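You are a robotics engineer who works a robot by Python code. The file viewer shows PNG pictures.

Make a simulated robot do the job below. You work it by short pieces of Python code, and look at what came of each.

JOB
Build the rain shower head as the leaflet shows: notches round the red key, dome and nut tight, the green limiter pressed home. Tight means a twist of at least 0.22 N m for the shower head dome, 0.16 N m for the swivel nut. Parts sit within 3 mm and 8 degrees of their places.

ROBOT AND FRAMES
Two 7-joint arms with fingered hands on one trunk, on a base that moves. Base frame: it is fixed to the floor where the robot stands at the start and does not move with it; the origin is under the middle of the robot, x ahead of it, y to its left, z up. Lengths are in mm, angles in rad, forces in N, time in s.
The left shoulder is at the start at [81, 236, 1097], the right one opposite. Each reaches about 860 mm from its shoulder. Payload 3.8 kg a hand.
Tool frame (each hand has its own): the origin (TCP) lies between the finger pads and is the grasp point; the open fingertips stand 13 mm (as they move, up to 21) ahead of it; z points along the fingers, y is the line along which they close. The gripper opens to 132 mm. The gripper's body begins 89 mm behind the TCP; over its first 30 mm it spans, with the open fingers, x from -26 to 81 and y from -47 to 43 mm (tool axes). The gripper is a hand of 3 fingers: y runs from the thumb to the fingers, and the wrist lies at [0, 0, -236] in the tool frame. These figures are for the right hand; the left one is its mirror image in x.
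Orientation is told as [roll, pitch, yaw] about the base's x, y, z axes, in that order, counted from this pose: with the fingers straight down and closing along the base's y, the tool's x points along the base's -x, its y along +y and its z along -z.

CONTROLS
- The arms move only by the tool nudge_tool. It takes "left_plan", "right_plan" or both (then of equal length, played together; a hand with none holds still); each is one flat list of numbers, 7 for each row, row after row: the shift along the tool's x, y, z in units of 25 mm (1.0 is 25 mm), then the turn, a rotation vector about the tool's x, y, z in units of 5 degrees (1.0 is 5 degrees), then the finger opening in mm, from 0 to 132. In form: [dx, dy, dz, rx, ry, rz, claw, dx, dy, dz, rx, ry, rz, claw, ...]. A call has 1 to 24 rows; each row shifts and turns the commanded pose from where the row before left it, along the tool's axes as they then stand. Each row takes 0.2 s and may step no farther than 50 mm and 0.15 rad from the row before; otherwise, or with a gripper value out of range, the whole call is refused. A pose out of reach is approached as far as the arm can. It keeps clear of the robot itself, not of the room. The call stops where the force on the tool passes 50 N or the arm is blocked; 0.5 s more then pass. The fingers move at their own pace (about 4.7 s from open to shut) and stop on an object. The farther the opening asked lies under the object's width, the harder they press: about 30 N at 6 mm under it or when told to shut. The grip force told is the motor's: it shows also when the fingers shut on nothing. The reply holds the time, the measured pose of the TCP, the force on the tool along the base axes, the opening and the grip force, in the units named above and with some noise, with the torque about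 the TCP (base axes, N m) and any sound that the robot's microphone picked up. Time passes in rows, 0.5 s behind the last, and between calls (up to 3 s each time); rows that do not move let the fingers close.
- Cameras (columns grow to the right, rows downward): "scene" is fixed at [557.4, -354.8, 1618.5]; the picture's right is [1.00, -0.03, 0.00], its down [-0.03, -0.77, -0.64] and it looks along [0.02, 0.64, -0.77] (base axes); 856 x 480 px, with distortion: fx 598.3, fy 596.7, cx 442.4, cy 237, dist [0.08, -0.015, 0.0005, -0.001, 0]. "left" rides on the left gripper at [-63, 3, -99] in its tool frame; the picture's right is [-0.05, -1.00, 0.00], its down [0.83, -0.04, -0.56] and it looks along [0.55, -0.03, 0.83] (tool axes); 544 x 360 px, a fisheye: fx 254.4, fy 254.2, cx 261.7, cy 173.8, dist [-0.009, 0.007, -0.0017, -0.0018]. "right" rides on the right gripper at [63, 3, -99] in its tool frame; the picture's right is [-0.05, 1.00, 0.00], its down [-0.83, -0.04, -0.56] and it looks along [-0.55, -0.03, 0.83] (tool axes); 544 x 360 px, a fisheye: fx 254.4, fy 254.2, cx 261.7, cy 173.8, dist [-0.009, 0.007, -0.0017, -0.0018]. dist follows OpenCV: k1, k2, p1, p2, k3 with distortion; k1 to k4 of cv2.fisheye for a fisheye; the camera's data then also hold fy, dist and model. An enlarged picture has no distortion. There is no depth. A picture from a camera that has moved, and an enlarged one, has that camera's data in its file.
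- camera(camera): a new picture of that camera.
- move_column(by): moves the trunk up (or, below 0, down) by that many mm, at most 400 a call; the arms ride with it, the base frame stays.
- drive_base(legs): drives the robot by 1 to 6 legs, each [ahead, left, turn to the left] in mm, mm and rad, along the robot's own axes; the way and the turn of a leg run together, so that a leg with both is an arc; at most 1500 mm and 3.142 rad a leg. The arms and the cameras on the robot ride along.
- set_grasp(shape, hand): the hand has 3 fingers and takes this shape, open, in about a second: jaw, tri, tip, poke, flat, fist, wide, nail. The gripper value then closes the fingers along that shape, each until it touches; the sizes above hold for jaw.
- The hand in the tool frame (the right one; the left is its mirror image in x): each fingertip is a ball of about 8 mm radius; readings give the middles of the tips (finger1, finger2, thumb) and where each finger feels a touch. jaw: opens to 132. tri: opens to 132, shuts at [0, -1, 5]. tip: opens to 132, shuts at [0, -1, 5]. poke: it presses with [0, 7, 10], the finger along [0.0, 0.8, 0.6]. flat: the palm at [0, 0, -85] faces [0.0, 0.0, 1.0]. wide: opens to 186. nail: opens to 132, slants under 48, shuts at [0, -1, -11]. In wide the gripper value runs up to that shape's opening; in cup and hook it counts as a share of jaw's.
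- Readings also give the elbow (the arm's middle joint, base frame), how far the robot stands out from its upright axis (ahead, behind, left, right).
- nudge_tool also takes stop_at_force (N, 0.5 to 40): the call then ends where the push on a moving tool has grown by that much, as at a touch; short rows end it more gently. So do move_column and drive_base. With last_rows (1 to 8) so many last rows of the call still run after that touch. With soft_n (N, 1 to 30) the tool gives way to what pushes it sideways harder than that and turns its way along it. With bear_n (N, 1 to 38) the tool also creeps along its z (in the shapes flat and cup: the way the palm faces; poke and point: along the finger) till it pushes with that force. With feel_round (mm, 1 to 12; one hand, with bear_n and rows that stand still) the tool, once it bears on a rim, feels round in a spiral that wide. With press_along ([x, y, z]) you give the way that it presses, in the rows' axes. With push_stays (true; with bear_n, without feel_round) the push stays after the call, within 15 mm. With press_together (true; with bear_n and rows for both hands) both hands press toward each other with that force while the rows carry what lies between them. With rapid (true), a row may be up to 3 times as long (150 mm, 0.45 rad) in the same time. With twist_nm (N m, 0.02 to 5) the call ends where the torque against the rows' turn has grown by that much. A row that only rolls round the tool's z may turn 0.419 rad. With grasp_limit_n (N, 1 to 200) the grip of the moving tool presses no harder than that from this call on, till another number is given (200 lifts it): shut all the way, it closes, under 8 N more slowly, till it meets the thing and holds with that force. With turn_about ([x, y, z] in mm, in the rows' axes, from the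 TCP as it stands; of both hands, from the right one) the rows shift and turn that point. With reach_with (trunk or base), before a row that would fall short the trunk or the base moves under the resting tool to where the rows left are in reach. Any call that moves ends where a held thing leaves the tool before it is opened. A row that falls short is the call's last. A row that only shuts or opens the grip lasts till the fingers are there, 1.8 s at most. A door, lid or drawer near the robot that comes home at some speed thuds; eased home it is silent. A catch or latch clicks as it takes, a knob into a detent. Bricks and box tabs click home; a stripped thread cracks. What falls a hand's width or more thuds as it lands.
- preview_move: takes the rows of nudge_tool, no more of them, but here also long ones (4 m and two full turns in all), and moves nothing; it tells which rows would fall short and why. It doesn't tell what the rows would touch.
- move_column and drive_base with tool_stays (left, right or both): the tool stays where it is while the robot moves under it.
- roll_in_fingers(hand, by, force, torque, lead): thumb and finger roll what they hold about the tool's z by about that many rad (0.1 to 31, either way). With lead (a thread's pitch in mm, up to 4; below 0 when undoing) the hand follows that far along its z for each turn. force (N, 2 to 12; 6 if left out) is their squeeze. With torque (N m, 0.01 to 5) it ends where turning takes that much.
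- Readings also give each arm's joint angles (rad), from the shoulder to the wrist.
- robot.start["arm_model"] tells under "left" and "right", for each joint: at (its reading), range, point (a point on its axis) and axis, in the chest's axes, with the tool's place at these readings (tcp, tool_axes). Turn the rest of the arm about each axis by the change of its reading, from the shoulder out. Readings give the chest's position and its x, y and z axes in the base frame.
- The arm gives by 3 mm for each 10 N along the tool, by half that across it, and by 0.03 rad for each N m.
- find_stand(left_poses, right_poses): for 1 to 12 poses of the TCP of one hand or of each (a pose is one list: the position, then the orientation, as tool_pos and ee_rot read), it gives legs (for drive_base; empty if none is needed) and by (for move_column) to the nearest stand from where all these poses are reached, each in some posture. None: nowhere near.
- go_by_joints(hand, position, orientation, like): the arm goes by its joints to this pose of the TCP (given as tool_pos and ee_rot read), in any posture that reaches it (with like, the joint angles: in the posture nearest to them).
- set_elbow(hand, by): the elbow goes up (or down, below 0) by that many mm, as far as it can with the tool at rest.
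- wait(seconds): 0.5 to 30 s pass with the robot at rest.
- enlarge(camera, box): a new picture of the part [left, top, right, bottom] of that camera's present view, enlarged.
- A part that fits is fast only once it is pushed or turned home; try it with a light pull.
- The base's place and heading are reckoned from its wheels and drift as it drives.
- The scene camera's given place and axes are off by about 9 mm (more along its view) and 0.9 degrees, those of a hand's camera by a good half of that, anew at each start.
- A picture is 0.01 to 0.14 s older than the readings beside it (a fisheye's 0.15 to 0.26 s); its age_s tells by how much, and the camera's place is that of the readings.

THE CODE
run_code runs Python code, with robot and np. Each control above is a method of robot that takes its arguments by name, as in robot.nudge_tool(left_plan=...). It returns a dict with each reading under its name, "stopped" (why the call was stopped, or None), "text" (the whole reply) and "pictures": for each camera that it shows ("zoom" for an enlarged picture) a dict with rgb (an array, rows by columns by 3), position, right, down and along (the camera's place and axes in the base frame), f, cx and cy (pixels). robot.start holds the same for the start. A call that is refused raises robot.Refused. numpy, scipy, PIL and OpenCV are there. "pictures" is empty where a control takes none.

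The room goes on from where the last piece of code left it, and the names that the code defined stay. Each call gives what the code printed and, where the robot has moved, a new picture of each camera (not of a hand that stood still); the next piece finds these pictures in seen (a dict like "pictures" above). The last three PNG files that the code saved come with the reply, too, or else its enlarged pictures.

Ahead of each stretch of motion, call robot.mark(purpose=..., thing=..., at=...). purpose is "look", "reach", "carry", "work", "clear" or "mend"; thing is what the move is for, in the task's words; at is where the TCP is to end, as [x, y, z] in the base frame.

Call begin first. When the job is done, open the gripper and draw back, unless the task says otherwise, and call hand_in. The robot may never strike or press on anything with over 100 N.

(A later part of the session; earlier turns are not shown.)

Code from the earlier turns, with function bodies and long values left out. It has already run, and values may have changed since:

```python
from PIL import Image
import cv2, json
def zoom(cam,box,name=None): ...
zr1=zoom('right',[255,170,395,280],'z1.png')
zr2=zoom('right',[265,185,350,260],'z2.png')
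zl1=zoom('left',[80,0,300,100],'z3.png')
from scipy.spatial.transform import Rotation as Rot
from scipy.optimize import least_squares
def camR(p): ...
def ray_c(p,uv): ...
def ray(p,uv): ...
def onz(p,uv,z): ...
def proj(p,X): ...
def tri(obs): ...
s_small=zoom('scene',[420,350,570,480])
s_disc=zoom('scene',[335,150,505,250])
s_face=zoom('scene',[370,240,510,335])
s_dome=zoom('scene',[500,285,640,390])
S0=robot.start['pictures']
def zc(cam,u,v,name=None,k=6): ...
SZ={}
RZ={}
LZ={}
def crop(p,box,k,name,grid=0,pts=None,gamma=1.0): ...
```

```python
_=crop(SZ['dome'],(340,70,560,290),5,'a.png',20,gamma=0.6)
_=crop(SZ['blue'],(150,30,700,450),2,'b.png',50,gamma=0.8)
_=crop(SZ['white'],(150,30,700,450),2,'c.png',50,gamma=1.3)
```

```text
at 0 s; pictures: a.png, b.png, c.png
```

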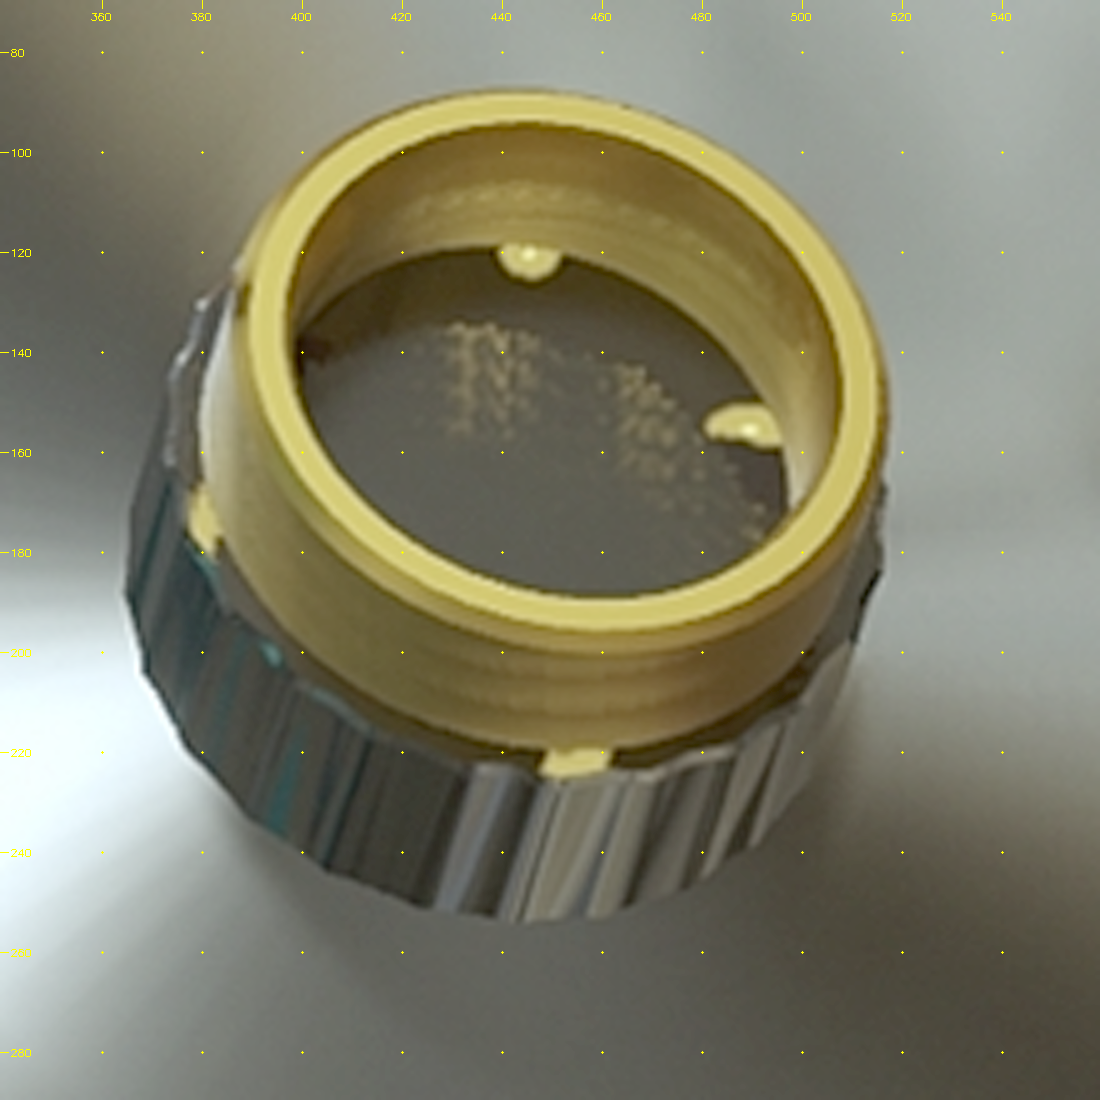

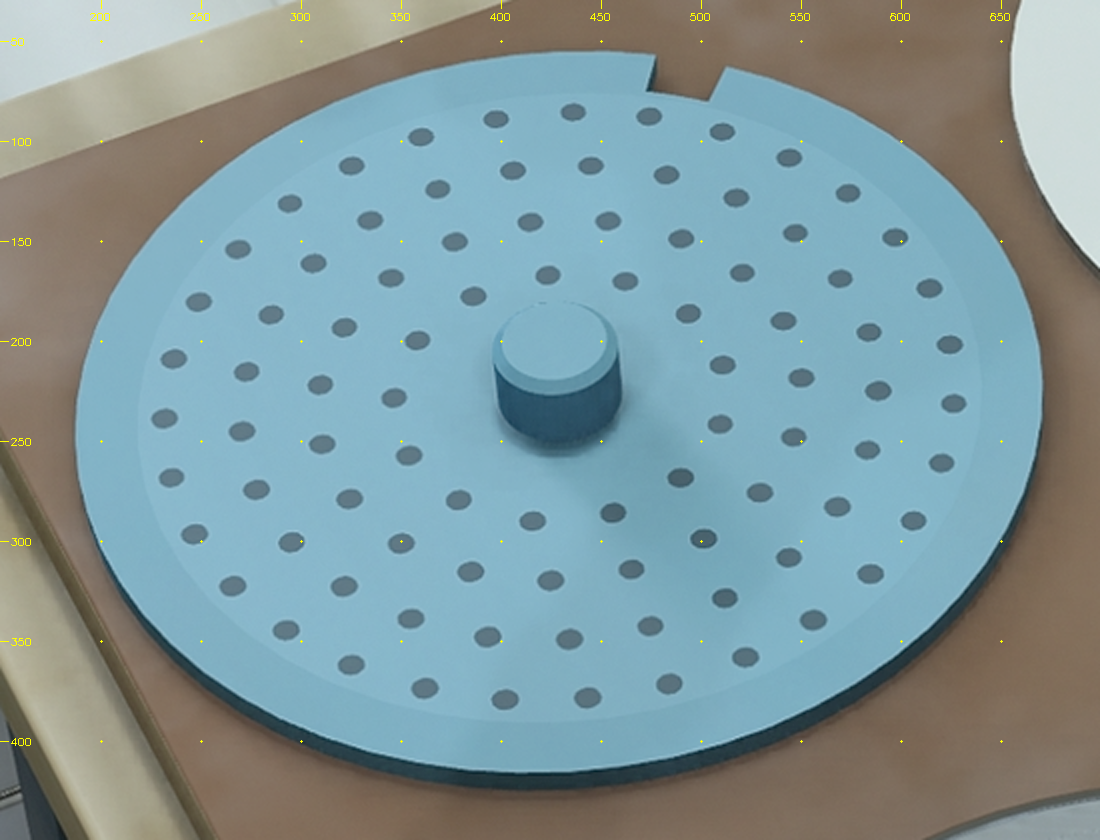

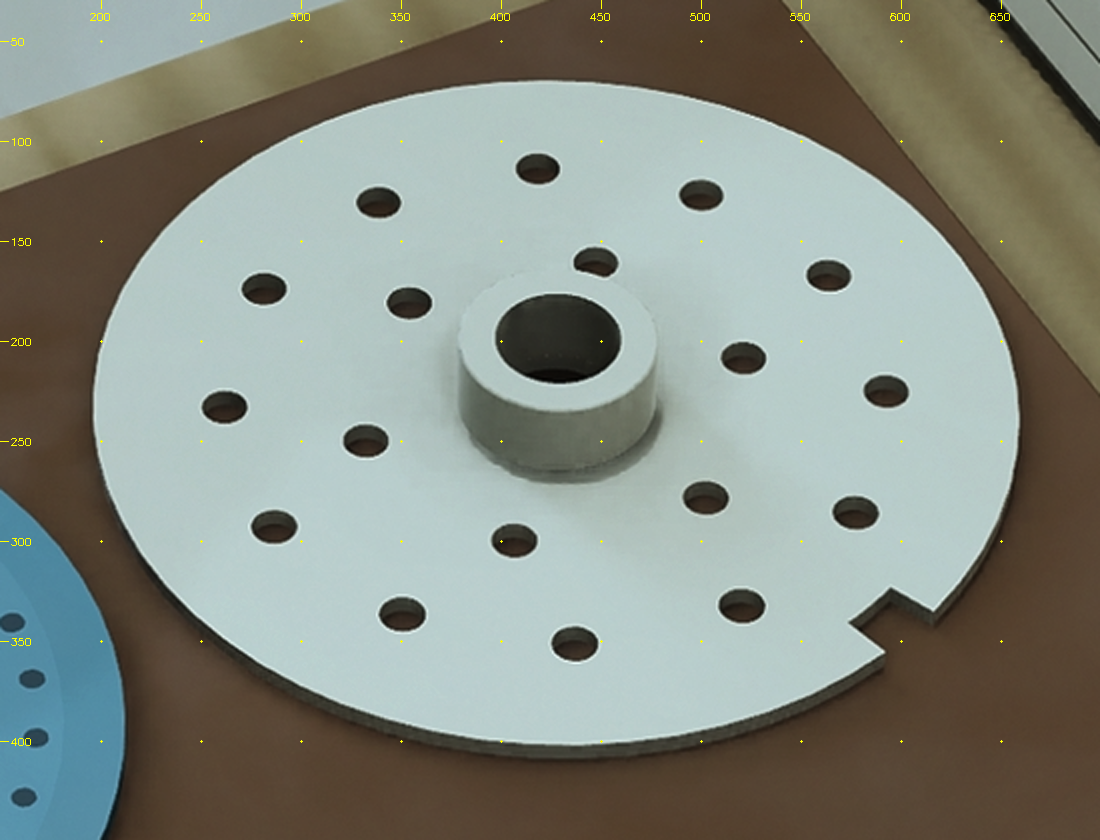

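```python
from scipy import ndimage as ni
def dots(p,amin=30,amax=600,ks=31,rel=0.8,ch=2):
    g=p['rgb'][:,:,ch].astype(np.float32); g=cv2.GaussianBlur(g,(0,0),0.7)
    bg=cv2.morphologyEx(g,cv2.MORPH_CLOSE,cv2.getStructuringElement(cv2.MORPH_ELLIPSE,(ks,ks)))
    r=g/np.maximum(bg,1); m=(r<rel)&(bg>70)
    lab,n=ni.label(m); out=[]
    for i,sl in enumerate(ni.find_objects(lab)):
        mm=lab[sl]==i+1; a=mm.sum()
        if a<amin or a>amax: continue
        if sl[0].start==0 or sl[1].start==0 or sl[0].stop==g.shape[0] or sl[1].stop==g.shape[1]: continue
        y,x=np.nonzero(mm); C=np.cov(x,y)+np.eye(2)/12; ev=np.linalg.eigvalsh(C)
        if a/(4*np.pi*np.sqrt(ev.prod()))<0.92 or ev[1]/ev[0]>9: continue
        w=np.minimum(rel-r[sl][mm],0.08)+0.02
        out.append([(x*w).sum()/w.sum()+sl[1].start,(y*w).sum()/w.sum()+sl[0].start])
    return np.array(out)
for n,c0,z in (('blue',(427,228),841),('face',(427,252),841),('white',(428,233),841)):
    d=dots(SZ[n]); P=onz(SZ[n],d,z); c=onz(SZ[n],c0,z)
    rr=np.linalg.norm((P-c)[:,:2],axis=1); P=P[rr<64]; c=P.mean(0) if n!='white' else P[rr[rr<64]>40].mean(0)
    rr=np.linalg.norm((P-c)[:,:2],axis=1); an=np.degrees(np.arctan2(*(P-c)[:,1::-1].T))%360
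    print(n,len(P),c)
    o=np.argsort(rr); gs=np.split(o,np.nonzero(np.diff(rr[o])>3)[0]+1)
    for g in gs: print(len(g),round(rr[g].mean(),2),round(rr[g].std(),2),np.sort(an[g]).round(1))
```

```text
blue 88 [478.33 349.03 841.  ]
13 24.29 0.06 [ 12.7  40.6  68.3  95.9 123.5 151.2 178.9 206.7 234.5 262.3 289.9 317.3 344.9]
19 35.42 0.09 [  3.9  23.1  42.1  61.1  80.1  98.9 117.8 136.5 155.5 174.5 193.6 212.5 231.6 250.6 269.5 288.3 307.1 326.  345. ]
25 46.55 0.1 [ 13.8  28.4  42.8  57.2  71.6  86.  100.4 114.7 129.  143.3 157.8 172.2 186.6 201.1 215.6 230.1 244.5 258.9 273.3 287.6 301.8 316.2 330.6 344.9 359.3]
31 57.68 0.12 [  8.2  20.   31.6  43.3  55.   66.6  78.2  89.7 101.3 112.9 124.4 136.  147.5 159.2 170.8 182.5 194.1 205.8 217.4 229.2 240.8 252.3 263.9 275.5 287.1 298.6
 310.1 321.7 333.3 345.  356.6]
face 88 [566.99 185.19 841.  ]
13 24.19 0.05 [ 18.1  46.   73.6 101.3 128.9 156.7 184.3 212.2 239.9 267.5 295.1 322.7 350.4]
19 35.29 0.04 [ 10.9  29.9  48.9  67.9  86.7 105.7 124.5 143.5 162.4 181.3 200.4 219.4 238.4 257.3 276.3 295.1 314.  333.  351.8]
25 46.36 0.08 [  7.   21.5  35.9  50.4  64.9  79.2  93.6 107.9 122.3 136.6 151.  165.4 179.8 194.4 208.8 223.2 237.7 252.  266.4 280.8 295.1 309.4 323.8 338.2 352.6]
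31 57.45 0.1 [  4.8  16.4  28.1  39.7  51.3  63.   74.6  86.2  97.7 109.3 120.9 132.5 144.1 155.6 167.3 178.9 190.6 202.2 213.8 225.5 237.2 248.8 260.4 272.  283.5 295.1
 306.7 318.3 329.9 341.5 353.1]
white 18 [615.18 412.35 841.  ]
6 30.33 0.13 [ 15.1  75.1 135.  195.  255.3 314.9]
12 50.48 0.11 [ 30.1  60.2  90.2 120.  149.9 180.  210.2 240.3 270.2 300.  329.9 360. ]
at 0 s; pictures: none, as the robot has not moved
```

```python
for i in range(3):
    r=robot.camera(camera='right'); p=r['pictures']['right']; print(p['position'],np.array(p['along']).round(4).tolist(), r.get('right_tool_pos'), r.get('t'))
print(r['text'])
def tile(L,name,cols=2):
    ims=[(x['rgb'] if isinstance(x,dict) else x) for x in L]
    h=max(i.shape[0] for i in ims); w=max(i.shape[1] for i in ims); rows=(len(ims)+cols-1)//cols
    out=np.zeros((h*rows,w*cols,3),np.uint8)
    for k,i in enumerate(ims): out[k//cols*h:k//cols*h+i.shape[0],k%cols*w:k%cols*w+i.shape[1]]=i
    Image.fromarray(out).save(name)
tile([crop(RZ[k],(0,0,544,544),1,None,50) for k in ('blue','face','white','dome','thumb','fing')],'a.png',3)
tile([crop(LZ[k],(0,0,544,544),1,None,50) for k in LZ],'b.png',2)
tile([crop(SZ[k],(0,0,856,479),1,None,50) for k in ('corner','lhand','label','strip2')],'c.png',2)
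```

```text
[ 301.1  -78.4 1187.2] [0.5544, -0.0273, -0.8318] None None
[ 301.1  -78.4 1187.2] [0.5544, -0.0273, -0.8318] None None
[ 301.1  -78.4 1187.2] [0.5544, -0.0273, -0.8318] None None
taken
at 0 s; pictures: a.png, b.png, c.png
```

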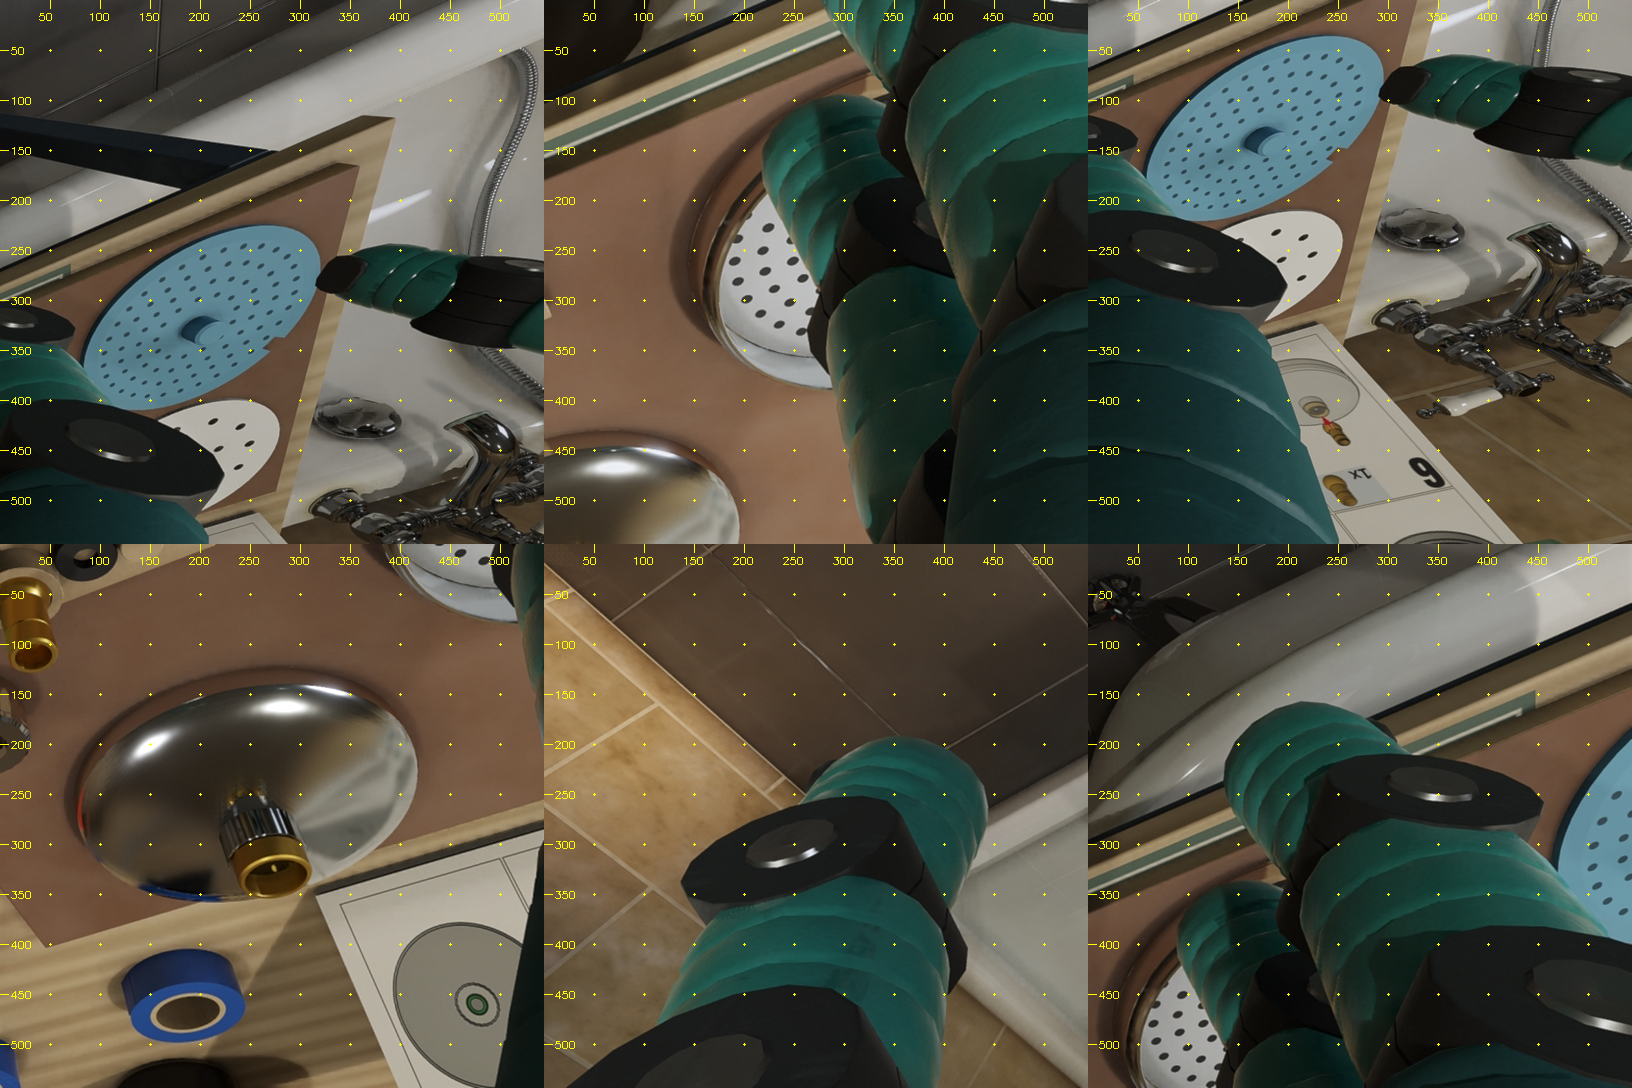

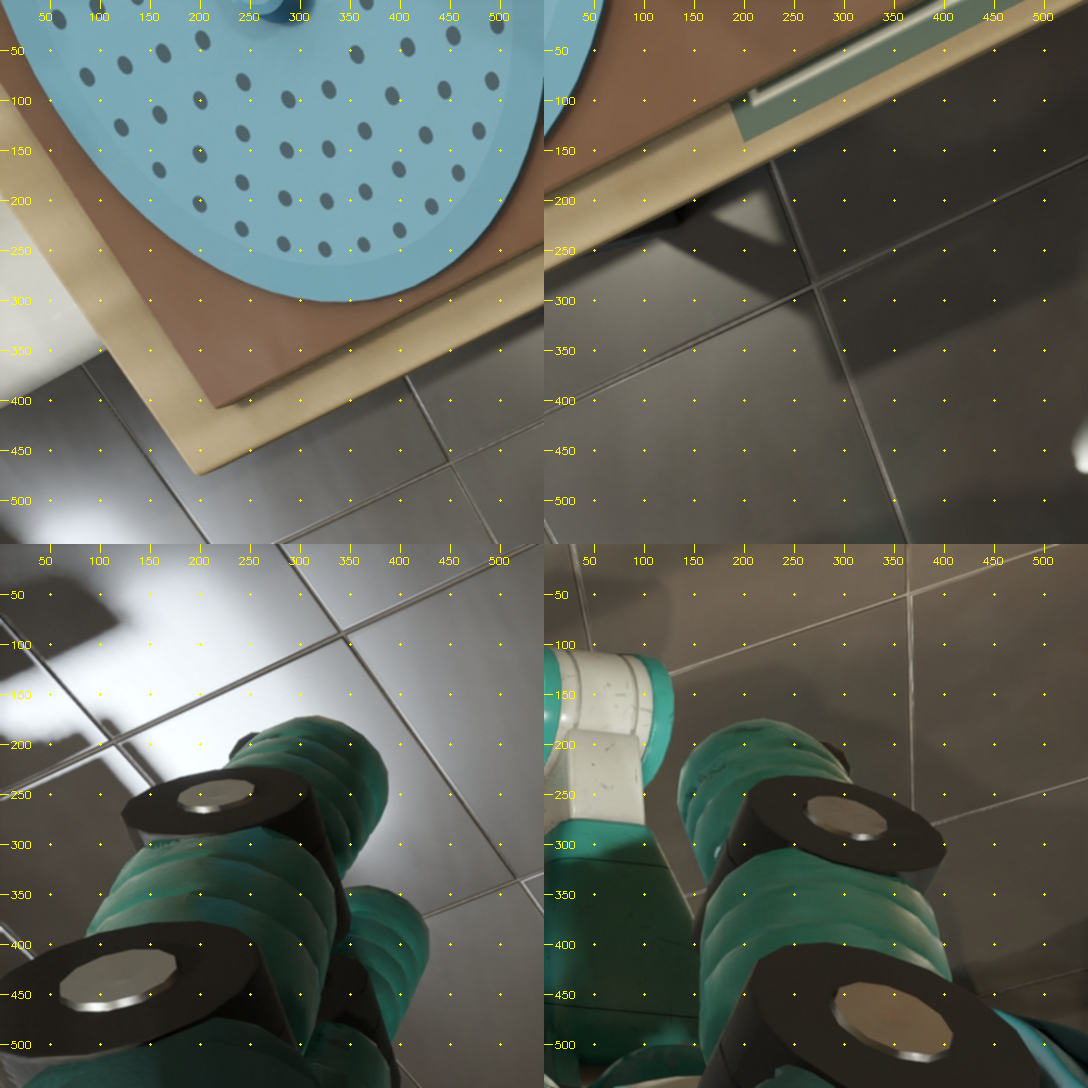

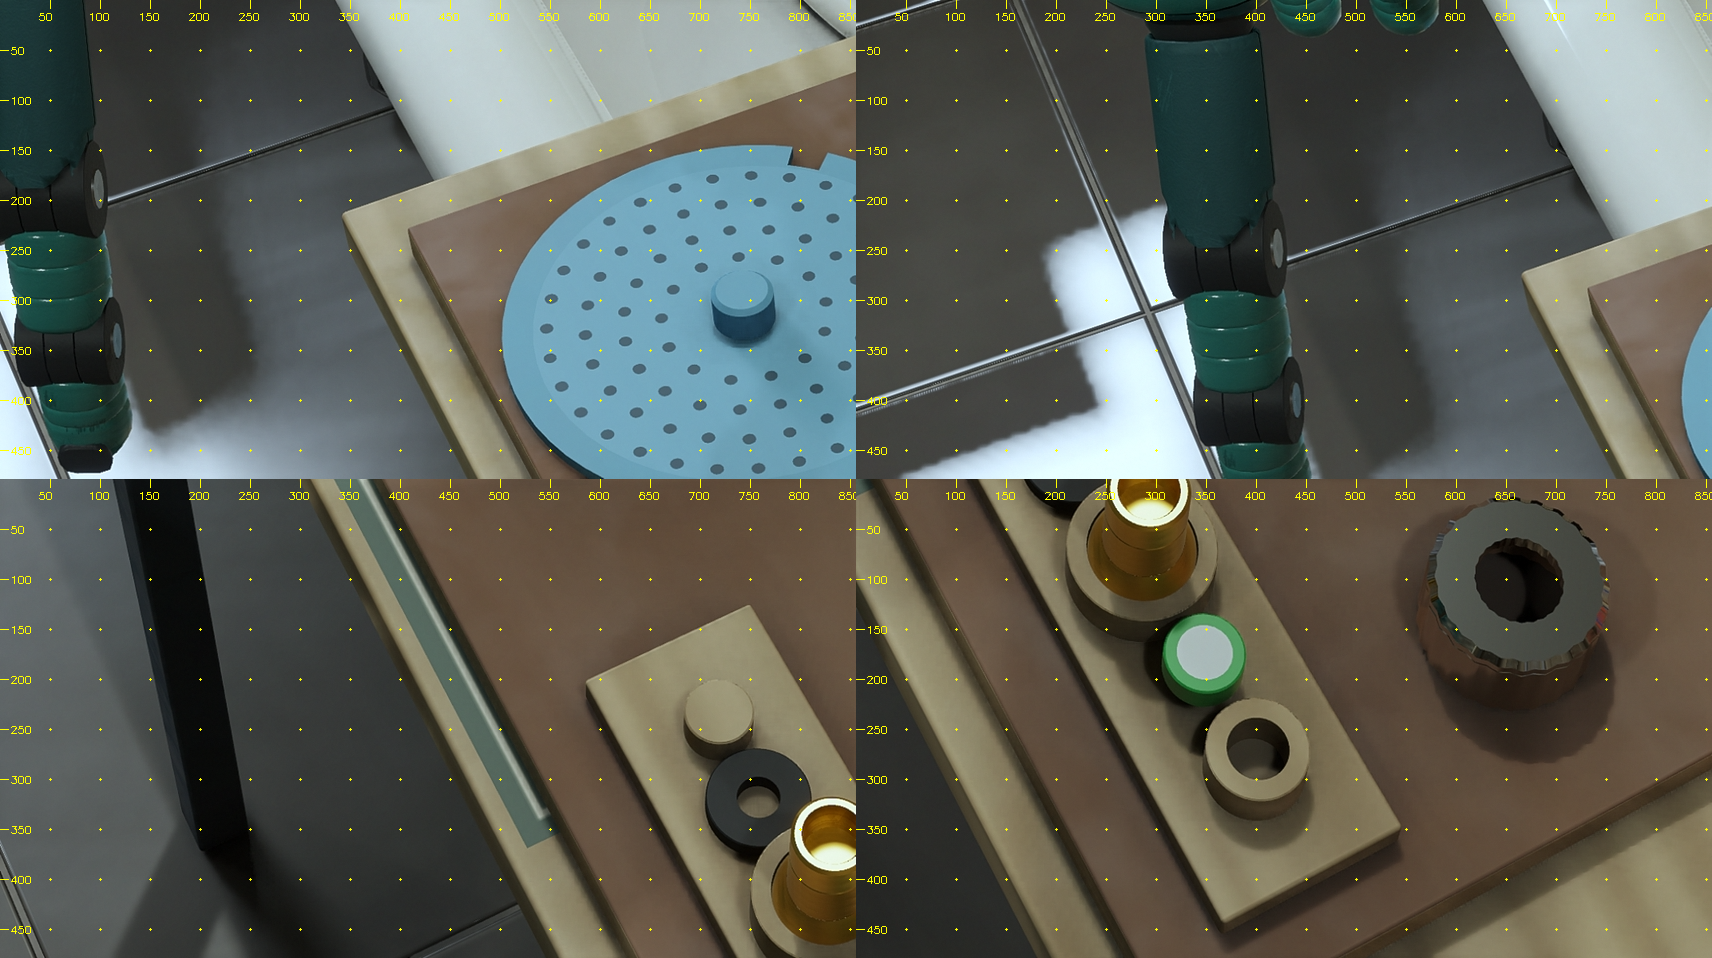

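```python
RING=np.array([[r*np.cos(2*np.pi*i/n),r*np.sin(2*np.pi*i/n),0] for r,n in ((24,13),(35,19),(46,25),(57,31)) for i in range(n)])
WH=np.array([[30*np.cos(np.radians(15+60*i)),30*np.sin(np.radians(15+60*i)),0] for i in range(6)]+[[50*np.cos(np.radians(30*i)),50*np.sin(np.radians(30*i)),0] for i in range(12)])
def Rz(a): return Rot.from_euler('z',a).as_matrix()
PAR={'scene':np.zeros(6),'left':np.zeros(6),'right':np.zeros(6),'scale':np.array([1.0]),
 'D_blue':np.array([478.3,349,841,np.radians(345)]),'D_face':np.array([567,185.2,841,np.radians(295.1)]),'D_white':np.array([615.2,412.4,841,0.])}
MODEL={'D_blue':RING,'D_face':RING,'D_white':WH}
def tag(p,cam,ep=0): p['cam']=cam;p['ep']=ep;return p
for D,c in ((SZ,'scene'),(RZ,'right'),(LZ,'left')):
    for p in D.values(): tag(p,c)
for p in (s_small,s_disc,s_face,s_dome): tag(p,'scene')
tag(zr1,'right');tag(zr2,'right');tag(zl1,'left')
for c in S0: tag(S0[c],c)
def cor(p,P=None):
    P=P or PAR
    c=P[p['cam']]; R=camR(p); o=np.array(p['position'],float)+R@c[:3]; R=R@Rot.from_rotvec(c[3:]).as_matrix()
    k='ep%d'%p['ep']
    if p['cam']!='scene' and k in P:
        e=P[k]; Q=Rz(e[2]); o=Q@o+[e[0],e[1],0]; R=Q@R
    q=dict(p); q.update(position=o,right=R[:,0],down=R[:,1],along=R[:,2]); return q
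def discpts(n,P=None):
    P=P or PAR; d=P[n]; return (MODEL[n]*P['scale'][0])@Rz(d[3]).T+d[:3]
OBS=[]  # (pic,name,uv,sigma)
DOBS=[] # (pic,disc,idx,uv)
FIXZ={}
def addpt(name,obs,sig=1.0):
    for p,uv in obs: OBS.append((p,'P_'+name,np.array(uv,float),sig))
    if 'P_'+name not in PAR: PAR['P_'+name]=tri([(cor(p),uv) for p,n,uv,s in OBS if n=='P_'+name])[0]
addpt('TC',[(SZ['corner'],(342.5,213)),(RZ['blue'],(394,118)),(LZ['blue'],(197,475))],1.5)
addpt('MC',[(SZ['corner'],(408,229.5)),(RZ['blue'],(359,166)),(LZ['blue'],(217,408))],1.5)
addpt('A',[(SZ['label'],(586,202)),(RZ['strip'],(470,97))],1.5)
addpt('B',[(SZ['label'],(750,125)),(RZ['strip'],(512,191))],1.5)
addpt('C',[(SZ['strip2'],(544,347)),(RZ['strip'],(99,349))],1.5)
addpt('D',[(SZ['strip2'],(368,443)),(RZ['strip'],(38,269))],1.5)
addpt('L1',[(SZ['label'],(527,368)),(RZ['strip'],(355,29))],1.5)
addpt('green',[(SZ['strip'],(438.5,368)),(RZ['strip'],(197.5,297))])
addpt('stem',[(SZ['strip'],(383,206.5)),(RZ['strip'],(293.5,326))])
addpt('nut',[(SZ['strip'],(752,296.5)),(RZ['strip'],(235,437))])
addpt('washer',[(SZ['strip'],(308,169)),(RZ['strip'],(357,208))])
addpt('peg',[(SZ['strip'],(268.5,82.5)),(RZ['strip'],(424,193.5))])
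addpt('cup',[(SZ['strip2'],(401.5,269.5)),(RZ['strip'],(136.5,313))])
addpt('dome',[(SZ['dome'],(452.5,141.5)),(RZ['dome'],(276,331))])
addpt('bknob',[(SZ['blue'],(427,199.5)),(zl1,(234,137))],1.5)
SAMEZ=[('P_A','P_B','P_C','P_D'),('P_TC','P_L1')]
EXTRA=[]
def solve(verbose=True):
    keys=list(PAR); sz=np.cumsum([0]+[len(PAR[k]) for k in keys])
    un=lambda x:{k:x[sz[i]:sz[i+1]] for i,k in enumerate(keys)}
    def res(x,det=False):
        P=un(x); R=[]; cache={}
        def C(p):
            if id(p) not in cache: cache[id(p)]=cor(p,P)
            return cache[id(p)]
        R.append(('scene',P['scene']/[5,5,9,.009,.009,.009]))
        for c in ('left','right'): R.append((c,P[c]/[3,3,5,.005,.005,.005]))
        R.append(('scale',(P['scale']-1)/SSIG))
        for k in P:
            if k.startswith('ep'): R.append((k,P[k]/[15,15,.03]))
        for p,n,uv,s in OBS: R.append((n+':'+p['cam'],(proj(C(p),P[n])-uv)/s))
        for p,n,idx,uv in DOBS: R.append((n+':'+p['cam'],(proj(C(p),discpts(n,P)[idx])-uv).ravel()/(0.3*max(1,np.sqrt(len(idx)/10)))))
        for g in SAMEZ:
            z=np.array([P[k][2] for k in g]); R.append(('samez',(z-z.mean())/0.15))
        for k,z in FIXZ.items(): R.append(('fixz',np.array([(P[k][2]-z)/1.0])))
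        for f in EXTRA: R.append(('extra',np.atleast_1d(f(P))))
        return R if det else np.concatenate([r for _,r in R])
    x0=np.concatenate([PAR[k] for k in keys])
    s=least_squares(res,x0,loss='soft_l1',f_scale=2,x_scale='jac')
    cov=np.linalg.pinv(s.jac.T@s.jac,rcond=1e-14); sd=un(np.sqrt(np.abs(np.diag(cov))))
    PAR.update({k:v.copy() for k,v in un(s.x).items()})
    if verbose:
        for k in keys:
            m=np.ones(len(PAR[k])); m[3:]=57.296
            if k=='scale': m*=100
            if k.startswith('ep'): m[2]=57.296
            print(k,PAR[k]*m,'+-',sd[k]*m)
        print([(n,round(float(np.sqrt(np.mean(r**2))),1)) for n,r in res(s.x,True) if np.sqrt(np.mean(r**2))>0.8])
SSIG=0.02
def match(p,n,search=12,tol=2.0,**kw):
    d=dots(p,**kw); M=discpts(n); Q=onz(cor(p),d,PAR[n][2]).reshape(-1,3)
    keep=np.linalg.norm(Q-PAR[n][:3],axis=1)<60+search; d=d[keep];Q=Q[keep]
    best=(-1,)
    for dx in np.arange(-search,search+.1,.75):
        for dy in np.arange(-search,search+.1,.75):
            D=np.linalg.norm((Q+[dx,dy,0])[:,None]-M[None],axis=2).min(1); sc=np.exp(-(D/1.2)**2).sum()
            if sc>best[0]: best=(sc,dx,dy)
    D=np.linalg.norm((Q+[best[1],best[2],0])[:,None]-M[None],axis=2); ok=D.min(1)<tol
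    print(n,p['cam'],'dots',len(d),'matched',ok.sum(),'shift',np.round(best,1))
    return (p,n,D.argmin(1)[ok],d[ok])
for n in ('blue','face','white'): DOBS.append(match(SZ[n],'D_'+n,2))
EXTRA.append(lambda P:(P['P_bknob'][:2]-P['D_blue'][:2])/0.1)
solve(False)
DOBS.append(match(zl1,'D_blue',8,amin=15))
DOBS.append(match(RZ['blue'],'D_blue',8,amin=6,ks=15,rel=0.82))
solve(False)
DOBS.append(match(LZ['blue'],'D_blue',3))
DOBS.append(match(RZ['face'],'D_face',5,amin=20,amax=150,rel=0.6,ks=21))
DOBS.append(match(zl1,'D_face',5,amin=40,amax=200,rel=0.6))
solve()
```

```text
D_blue scene dots 88 matched 88 shift [64.2  0.2  0.2]
D_face scene dots 88 matched 88 shift [74.1  0.2  0.2]
D_white scene dots 18 matched 18 shift [14.6  0.2  0.2]
D_blue left dots 82 matched 82 shift [70.8  0.2  1. ]
D_blue right dots 35 matched 35 shift [31.2 -1.2 -0.5]
D_blue left dots 39 matched 39 shift [38.6  0.   0. ]
D_face right dots 14 matched 14 shift [12.6 -0.5 -0.5]
D_face left dots 6 matched 6 shift [ 5.5 -0.5  0.2]
scene [ 8.05 -4.18 15.04 -0.26  0.23 -0.13] +- [3.47 2.67 6.79 0.05 0.14 0.17]
left [-0.23  3.52 -5.69 -0.04 -0.13 -0.21] +- [2.61 3.05 3.11 0.12 0.14 0.19]
right [-2.13 -2.43  7.6  -0.26  0.    0.57] +- [2.64 2.77 3.36 0.08 0.13 0.18]
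scale [100.85] +- [0.98]
D_blue [490.85 357.49 829.14 345.16] +- [3.12 3.49 4.47 0.21]
D_face [579.35 195.25 828.07 295.18] +- [3.3  2.53 4.48 0.21]
D_white [627.75 421.92 828.17   0.16] +- [3.85 4.11 4.54 0.22]
P_TC [365.66 418.18 813.06] +- [3.09 4.06 4.63]
P_MC [388.96 399.22 825.52] +- [3.05 3.95 4.67]
P_A [574.5   47.99 831.68] +- [3.21 2.3  4.47]
P_B [614.09  66.55 831.68] +- [3.44 2.34 4.47]
P_C [677.86 -69.53 831.66] +- [3.84 2.81 4.47]
P_D [638.48 -88.53 831.65] +- [3.58 2.86 4.47]
P_L1 [559.73  15.55 813.07] +- [3.13 2.35 4.63]
P_green [637.58 -36.99 848.85] +- [3.56 2.6  4.36]
P_stem [626.19 -11.06 874.2 ] +- [3.49 2.48 4.2 ]
P_nut [707.56 -22.94 848.43] +- [4.04 2.65 4.38]
P_washer [612.81  15.02 837.46] +- [3.41 2.39 4.44]
P_peg [604.73  34.68 841.29] +- [3.37 2.34 4.41]
P_cup [647.55 -56.82 844.75] +- [3.63 2.7  4.39]
P_dome [770.31 101.97 873.13] +- [4.55 2.59 4.26]
P_bknob [490.86 357.5  841.47] +- [3.12 3.49 4.43]
[('scene', 1.0), ('right', 1.2)]
at 0 s; pictures: none, as the robot has not moved
```

```python
SSIG=0.003; solve(False)
def polar(p,uv,n,dz=0):
    P=onz(cor(p),uv,PAR[n][2]+dz).reshape(-1,3)-PAR[n][:3]
    return np.c_[np.hypot(P[:,0],P[:,1]),np.degrees(np.arctan2(P[:,1],P[:,0]))]
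print({k:v for k,v in PAR.items() if k[0] in 'DP'})
print('blue notch',polar(SZ['blue'],[(477,57),(472.5,75),(503,79.5),(513,62.5)],'D_blue'))
print('white notch',polar(SZ['white'],[(591.5,356),(574,340.5),(595,323),(615.5,335.5)],'D_white'))
print('key foot',polar(SZ['face'],[(631.5,149),(646,170),(669,162),(430,38),(160,235)],'D_face'))
for dz in (10,12,14): print('key top',dz,polar(SZ['face'],[(633.5,128),(648,148),(671,139)],'D_face',dz).ravel())
for dz in (14,16,18,20): print('rim',dz,polar(s_face,[(412,28),(412,32),(412,416),(412,420),(174,222),(180,222),(648,222),(653,222)],'D_face',dz)[:,0])
h=0.44
Lp=[[491,357,845,0,0,0.9],[579,195,845,0,0,0],[628,422,845,0,0,-0.2],[579,195,845,0,0,1.05],[628,422,930,0,0,-0.2]]
Rp=[[770,102,865,0,0,h],[770,102,950,0,0,h],[579,195,875,0,0,h],[613,15,845,0,0,h+1.57],[638,-37,850,0,0,h+1.57],[708,-23,845,0,0,h],[579,195,960,0,0,h+1.57]]
print(robot.find_stand(left_poses=Lp,right_poses=Rp))
_=crop(SZ['face'],(600,90,730,200),8,'a.png',10,gamma=0.7)
_=crop(s_face,(160,200,670,479),3,'b.png',20,gamma=0.6)
```

```text
{'D_blue': array([490.07, 355.3 , 831.49,   6.02]), 'D_face': array([577.92, 194.32, 830.43,   5.15]), 'D_white': array([625.9 , 419.26, 830.54,   0.  ]), 'P_TC': array([365.83, 415.49, 815.53]), 'P_MC': array([388.95, 396.69, 827.9 ]), 'P_A': array([573.15,  48.2 , 834.01]), 'P_B': array([612.42,  66.63, 834.01]), 'P_C': array([675.74, -68.39, 833.99]), 'P_D': array([636.67, -87.26, 833.99]), 'P_L1': array([558.5 ,  16.  , 815.55]), 'P_green': array([635.76, -36.11, 851.05]), 'P_stem': array([624.46, -10.39, 876.21]), 'P_nut': array([705.2 , -22.16, 850.64]), 'P_washer': array([611.17,  15.48, 839.75]), 'P_peg': array([603.15,  34.99, 843.55]), 'P_cup': array([645.67, -55.79, 846.98]), 'P_dome': array([767.44, 101.8 , 875.16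]), 'P_bknob': array([490.07, 355.31, 843.72])}
blue notch [[69.84 79.82]
 [62.22 79.68]
 [62.46 71.  ]
 [70.07 70.62]]
white notch [[ 69.87 -49.58]
 [ 62.06 -49.06]
 [ 62.08 -40.19]
 [ 69.73 -40.47]]
key foot [[ 63.66  29.05]
 [ 63.72  22.02]
 [ 70.49  21.93]
 [ 70.27  87.7 ]
 [ 70.29 174.38]]
key top 10 [63.54 28.69 63.77 21.95 70.63 22.11]
key top 12 [62.69 27.59 63.06 20.78 69.9  21.06]
key top 14 [61.86 26.46 62.38 19.6  69.2  19.99]
rim 14 [75.51 73.86 69.91 71.26 73.16 71.32 72.5  74.04]
rim 16 [73.91 72.26 71.12 72.48 72.99 71.15 72.35 73.88]
rim 18 [72.31 70.67 72.34 73.69 72.85 71.02 72.22 73.75]
rim 20 [70.71 69.07 73.56 74.9  72.73 70.9  72.12 73.65]
{'stopped': None, 'text': 'legs: [[150.0, 150.0, 0.0], [0.0, 0.0, 0.262]]\nby: 0.0', 'legs': [[150.0, 150.0, 0.0], [0.0, 0.0, 0.262]], 'by': 0.0, 'pictures': {}}
at 0 s; pictures: scene, a.png, b.png
```

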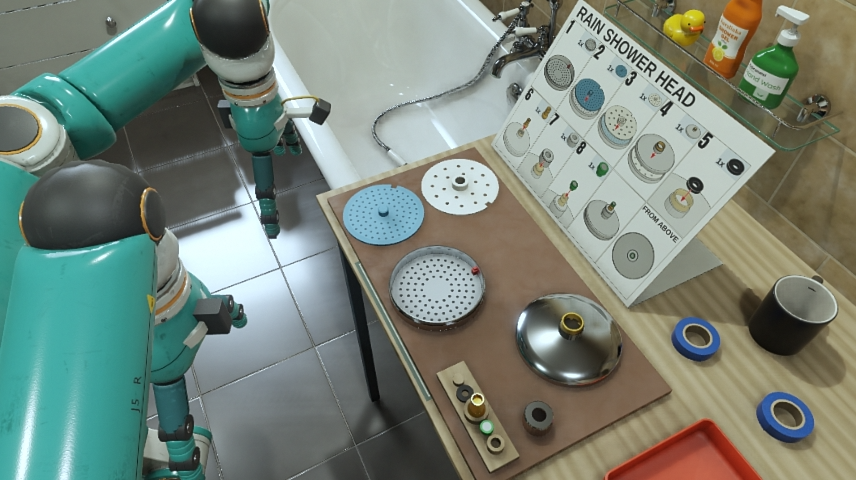

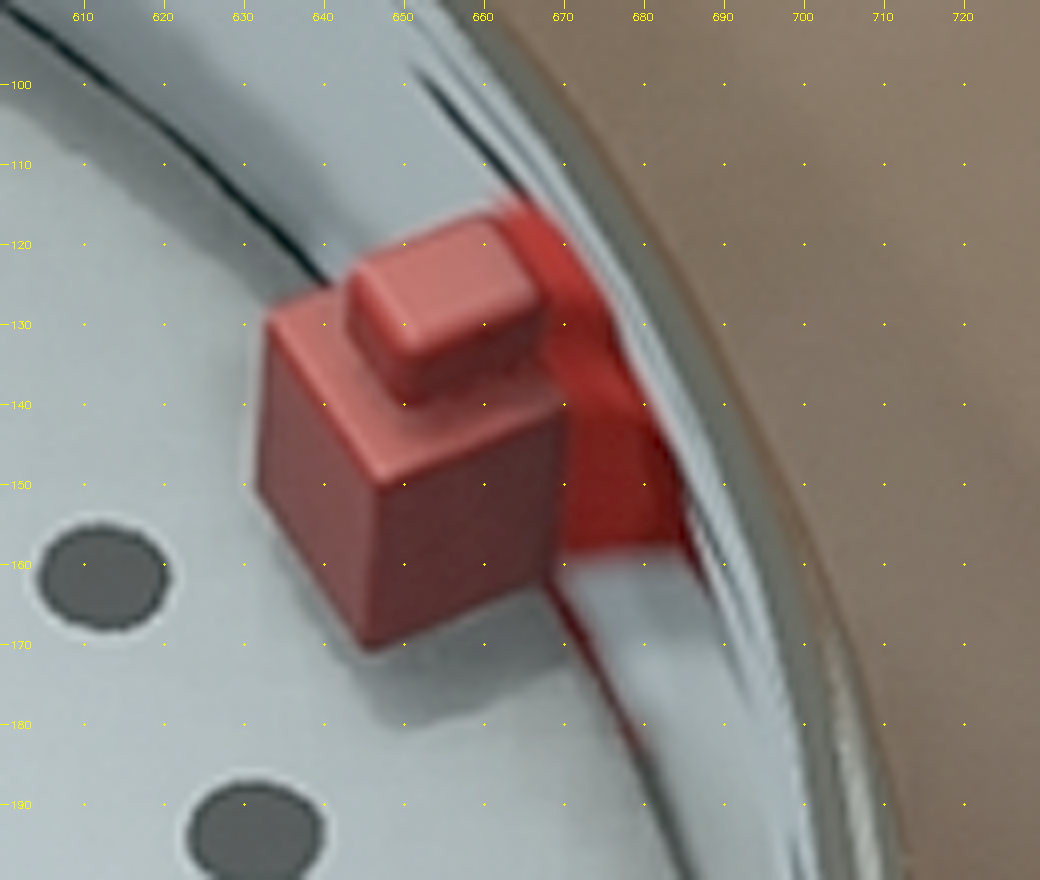

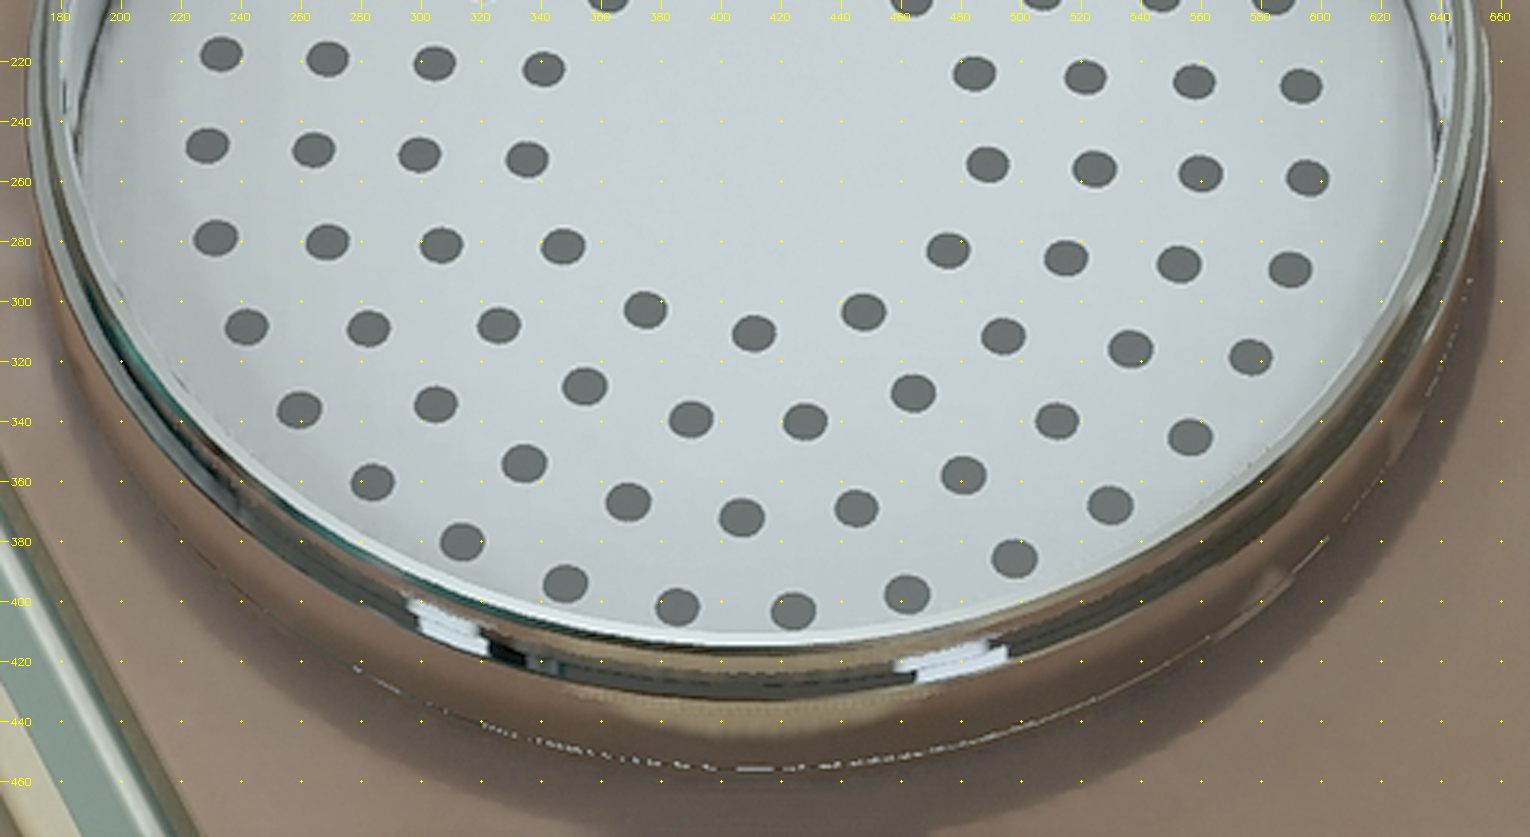

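```python
AM=robot.start['arm_model']
R0=np.diag([-1.,1,-1])
def Rtool(rpy): return Rot.from_euler('xyz',rpy).as_matrix()@R0
def rod(a,t):
    K=np.array([[0,-a[2],a[1]],[a[2],0,-a[0]],[-a[1],a[0],0]]); return np.eye(3)+np.sin(t)*K+(1-np.cos(t))*K@K
def fk(h,q,pts=False):
    m=AM[h]; R=np.eye(3); t=np.zeros(3); L=[]
    for i in range(7):
        a=np.array(m['axis'][i]);a=a/np.linalg.norm(a); p=np.array(m['point'][i]); L.append(R@p+t)
        Q=rod(a,q[i]-m['at'][i]); t=R@(p-Q@p)+t; R=R@Q
    if pts: return np.array(L)
    return R@np.array(m['tcp'])+t, R@np.array(m['tool_axes']).T
CH=np.array(robot.start['chest axes']).T; CP=np.array(robot.start['chest position'])
for h in AM:
    p,R=fk(h,robot.start[h+'_joint angles']); print(CH@p+CP,(CH@R).round(2).tolist()); print(fk(h,AM[h]['at'],True)@CH.T+CP)
def ik(h,pos,yaw,stand,q0=None,dz=0):
    B=Rz(stand[2]); Rc=B@CH; pc=B@CP+[stand[0],stand[1],dz]
    pt=Rc.T@(np.array(pos)-pc); Rt=Rc.T@Rtool([0,0,yaw]); rg=np.array(AM[h]['range']); q0=np.array(AM[h]['at']) if q0 is None else q0
    def f(q):
        p,R=fk(h,q); return np.r_[p-pt,300*Rot.from_matrix(R@Rt.T).as_rotvec(),0.5*(q-q0)[:6]]
    s=least_squares(f,q0,bounds=(rg[:,0],rg[:,1]),max_nfev=60)
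    return s.x,np.linalg.norm(s.fun[:6])
def st(u,v,hd=0.44): p=Rz(0.44)@[u,v,0]; return [p[0],p[1],hd]
for stand in (st(200,-20),st(180,-20),st(170,-50),st(190,20,0.35),[150,150,.262]):
    print('stand',np.array(stand))
    for h,L in (('left',Lp),('right',Rp)):
        for P in L:
            q,e=ik(h,P[:3],P[5],stand); print('  ',h,P[:3],q,round(e,1))
```

```text
[ 374.21  231.17 1035.78] [[-1.0, -0.0, -0.0], [-0.0, 1.0, 0.0], [0.0, 0.0, -1.0]]
[[  54.28  173.7  1085.66]
 [  81.77  235.9  1097.14]
 [ 136.7   315.1  1105.59]
 [ 284.36  484.5  1141.57]
 [ 330.05  411.   1191.02]
 [ 374.15  230.8  1272.  ]
 [ 374.2   230.8  1216.97]]
[ 363.14  -81.22 1089.38] [[-1.0, -0.0, 0.0], [-0.0, 1.0, 0.0], [-0.0, 0.0, -1.0]]
[[  54.28 -174.1  1085.66]
 [  82.25 -233.6  1106.82]
 [ 162.49 -279.   1135.89]
 [ 358.46 -360.7  1217.92]
 [ 377.67 -273.2  1261.69]
 [ 363.38  -81.6  1325.24]
 [ 363.33  -81.6  1270.25]]
stand [189.47  67.09   0.44]
   left [491, 357, 845] [ 1.47  1.01 -0.92  2.21 -1.69  1.76  0.36] 0.0
   left [579, 195, 845] [ 1.75  0.48 -1.12  1.8  -1.74  1.74 -0.37] 0.0
   left [628, 422, 845] [ 1.63  0.87 -0.99  1.59 -1.74  1.71 -1.18] 0.0
   left [579, 195, 845] [ 1.75  0.48 -1.12  1.8  -1.74  1.74  0.68] 0.0
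   left [628, 422, 930] [ 1.76  0.89 -0.94  1.57 -1.63  1.84 -1.17] 0.0
   right [770, 102, 865] [ 1.75  1.15 -1.22  1.68  1.6  -1.54 -0.65] 0.0
   right [770, 102, 950] [ 1.89  1.18 -1.16  1.64  1.71 -1.7  -0.66] 0.0
   right [579, 195, 875] [ 1.85  0.85 -1.22  2.05  1.59 -1.6   0.03] 0.0
   right [613, 15, 845] [ 1.5   1.45 -1.07  2.4   1.55 -1.48 -1.82] 0.0
   right [638, -37, 850] [ 1.56  1.68 -1.2   2.39  1.61 -1.35 -2.04] 0.0
   right [708, -23, 845] [ 1.61  1.58 -1.24  2.12  1.62 -1.37 -0.64] 0.0
   right [579, 195, 960] [ 1.99  0.88 -1.11  2.    1.78 -1.71 -1.55] 0.0
stand [171.37  58.57   0.44]
   left [491, 357, 845] [ 1.49  1.   -0.93  2.13 -1.7   1.75  0.3 ] 0.0
   left [579, 195, 845] [ 1.76  0.48 -1.12  1.73 -1.75  1.73 -0.43] 0.0
   left [628, 422, 845] [ 1.65  0.84 -1.    1.49 -1.74  1.7  -1.24] 0.0
   left [579, 195, 845] [ 1.76  0.48 -1.12  1.73 -1.75  1.73  0.62] 0.0
   left [628, 422, 930] [ 1.79  0.86 -0.95  1.47 -1.64  1.83 -1.23] 0.0
   right [770, 102, 865] [ 1.77  1.11 -1.23  1.58  1.6  -1.54 -0.7 ] 0.0
   right [770, 102, 950] [ 1.9   1.13 -1.18  1.55  1.69 -1.7  -0.71] 0.0
   right [579, 195, 875] [ 1.85  0.85 -1.22  1.98  1.59 -1.6  -0.04] 0.0
   right [613, 15, 845] [ 1.46  1.41 -1.01  2.32  1.55 -1.53 -1.87] 0.0
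   right [638, -37, 850] [ 1.36  1.6  -0.94  2.31  1.6  -1.45 -2.07] 0.0
   right [708, -23, 845] [ 1.61  1.53 -1.24  2.04  1.62 -1.39 -0.67] 0.0
   right [579, 195, 960] [ 1.98  0.87 -1.11  1.93  1.75 -1.73 -1.61] 0.0
stand [175.1   27.17   0.44]
   left [491, 357, 845] [ 1.45  1.08 -0.89  2.12 -1.69  1.73  0.21] 0.0
   left [579, 195, 845] [ 1.72  0.56 -1.09  1.77 -1.74  1.74 -0.47] 0.0
   left [628, 422, 845] [ 1.63  0.89 -0.99  1.46 -1.74  1.69 -1.32] 0.0
   left [579, 195, 845] [ 1.72  0.56 -1.09  1.77 -1.74  1.74  0.58] 0.0
   left [628, 422, 930] [ 1.77  0.91 -0.94  1.44 -1.65  1.83 -1.31] 0.0
   right [770, 102, 865] [ 1.8   1.03 -1.25  1.52  1.6  -1.55 -0.67] 0.0
   right [770, 102, 950] [ 1.94  1.05 -1.2   1.48  1.68 -1.7  -0.69] 0.0
   right [579, 195, 875] [ 1.89  0.76 -1.24  1.88  1.59 -1.59 -0.04] 0.0
   right [613, 15, 845] [ 1.6   1.32 -1.14  2.28  1.55 -1.51 -1.8 ] 0.0
   right [638, -37, 850] [ 1.42  1.48 -0.97  2.28  1.57 -1.51 -1.98] 0.0
   right [708, -23, 845] [ 1.63  1.43 -1.21  2.02  1.6  -1.43 -0.6 ] 0.0
   right [579, 195, 960] [ 2.02  0.78 -1.14  1.83  1.74 -1.72 -1.62] 0.0
stand [163.38  99.02   0.35]
   left [491, 357, 845] [ 1.48  1.   -0.93  2.2  -1.69  1.76  0.46] 0.0
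   left [579, 195, 845] [ 1.76  0.48 -1.12  1.73 -1.75  1.73 -0.33] 0.0
   left [628, 422, 845] [ 1.61  0.89 -0.98  1.6  -1.73  1.71 -1.1 ] 0.0
   left [579, 195, 845] [ 1.76  0.48 -1.12  1.73 -1.75  1.73  0.72] 0.0
   left [628, 422, 930] [ 1.75  0.92 -0.93  1.58 -1.62  1.84 -1.09] 0.0
   right [770, 102, 865] [ 1.79  1.07 -1.24  1.52  1.6  -1.55 -0.8 ] 0.0
   right [770, 102, 950] [ 1.92  1.09 -1.19  1.49  1.69 -1.7  -0.81] 0.0
   right [579, 195, 875] [ 1.85  0.86 -1.22  1.99  1.59 -1.6  -0.12] 0.0
   right [613, 15, 845] [ 1.52  1.42 -1.08  2.28  1.56 -1.49 -2.  ] 0.0
   right [638, -37, 850] [ 1.5   1.6  -1.1   2.24  1.61 -1.41 -2.21] 0.0
   right [708, -23, 845] [ 1.62  1.48 -1.23  1.96  1.62 -1.41 -0.79] 0.0
   right [579, 195, 960] [ 1.99  0.88 -1.12  1.95  1.76 -1.71 -1.7 ] 0.0
stand [150.   150.     0.26]
   left [491, 357, 845] [ 1.5   0.94 -0.95  2.23 -1.7   1.77  0.62] 0.0
   left [579, 195, 845] [ 1.78  0.43 -1.13  1.68 -1.75  1.72 -0.25] 0.0
   left [628, 422, 845] [ 1.6   0.9  -0.98  1.66 -1.73  1.71 -0.96] 0.0
   left [579, 195, 845] [ 1.78  0.43 -1.13  1.68 -1.75  1.72  0.8 ] 0.0
   left [628, 422, 930] [ 1.74  0.93 -0.92  1.65 -1.61  1.84 -0.95] 0.0
   right [770, 102, 865] [ 1.8   1.04 -1.25  1.44  1.6  -1.55 -0.94] 0.0
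   right [770, 102, 950] [ 1.94  1.06 -1.21  1.41  1.68 -1.7  -0.95] 0.0
   right [579, 195, 875] [ 1.84  0.9  -1.21  2.01  1.59 -1.6  -0.23] 0.0
   right [613, 15, 845] [ 1.53  1.45 -1.1   2.21  1.57 -1.47 -2.18] 0.0
   right [638, -37, 850] [ 1.61  1.61 -1.25  2.15  1.64 -1.37 -2.39] 0.0
   right [708, -23, 845] [ 1.63  1.45 -1.23  1.85  1.63 -1.43 -0.96] 0.0
   right [579, 195, 960] [ 1.98  0.93 -1.12  1.97  1.77 -1.71 -1.81] 0.0
at 0 s; pictures: none, as the robot has not moved
```

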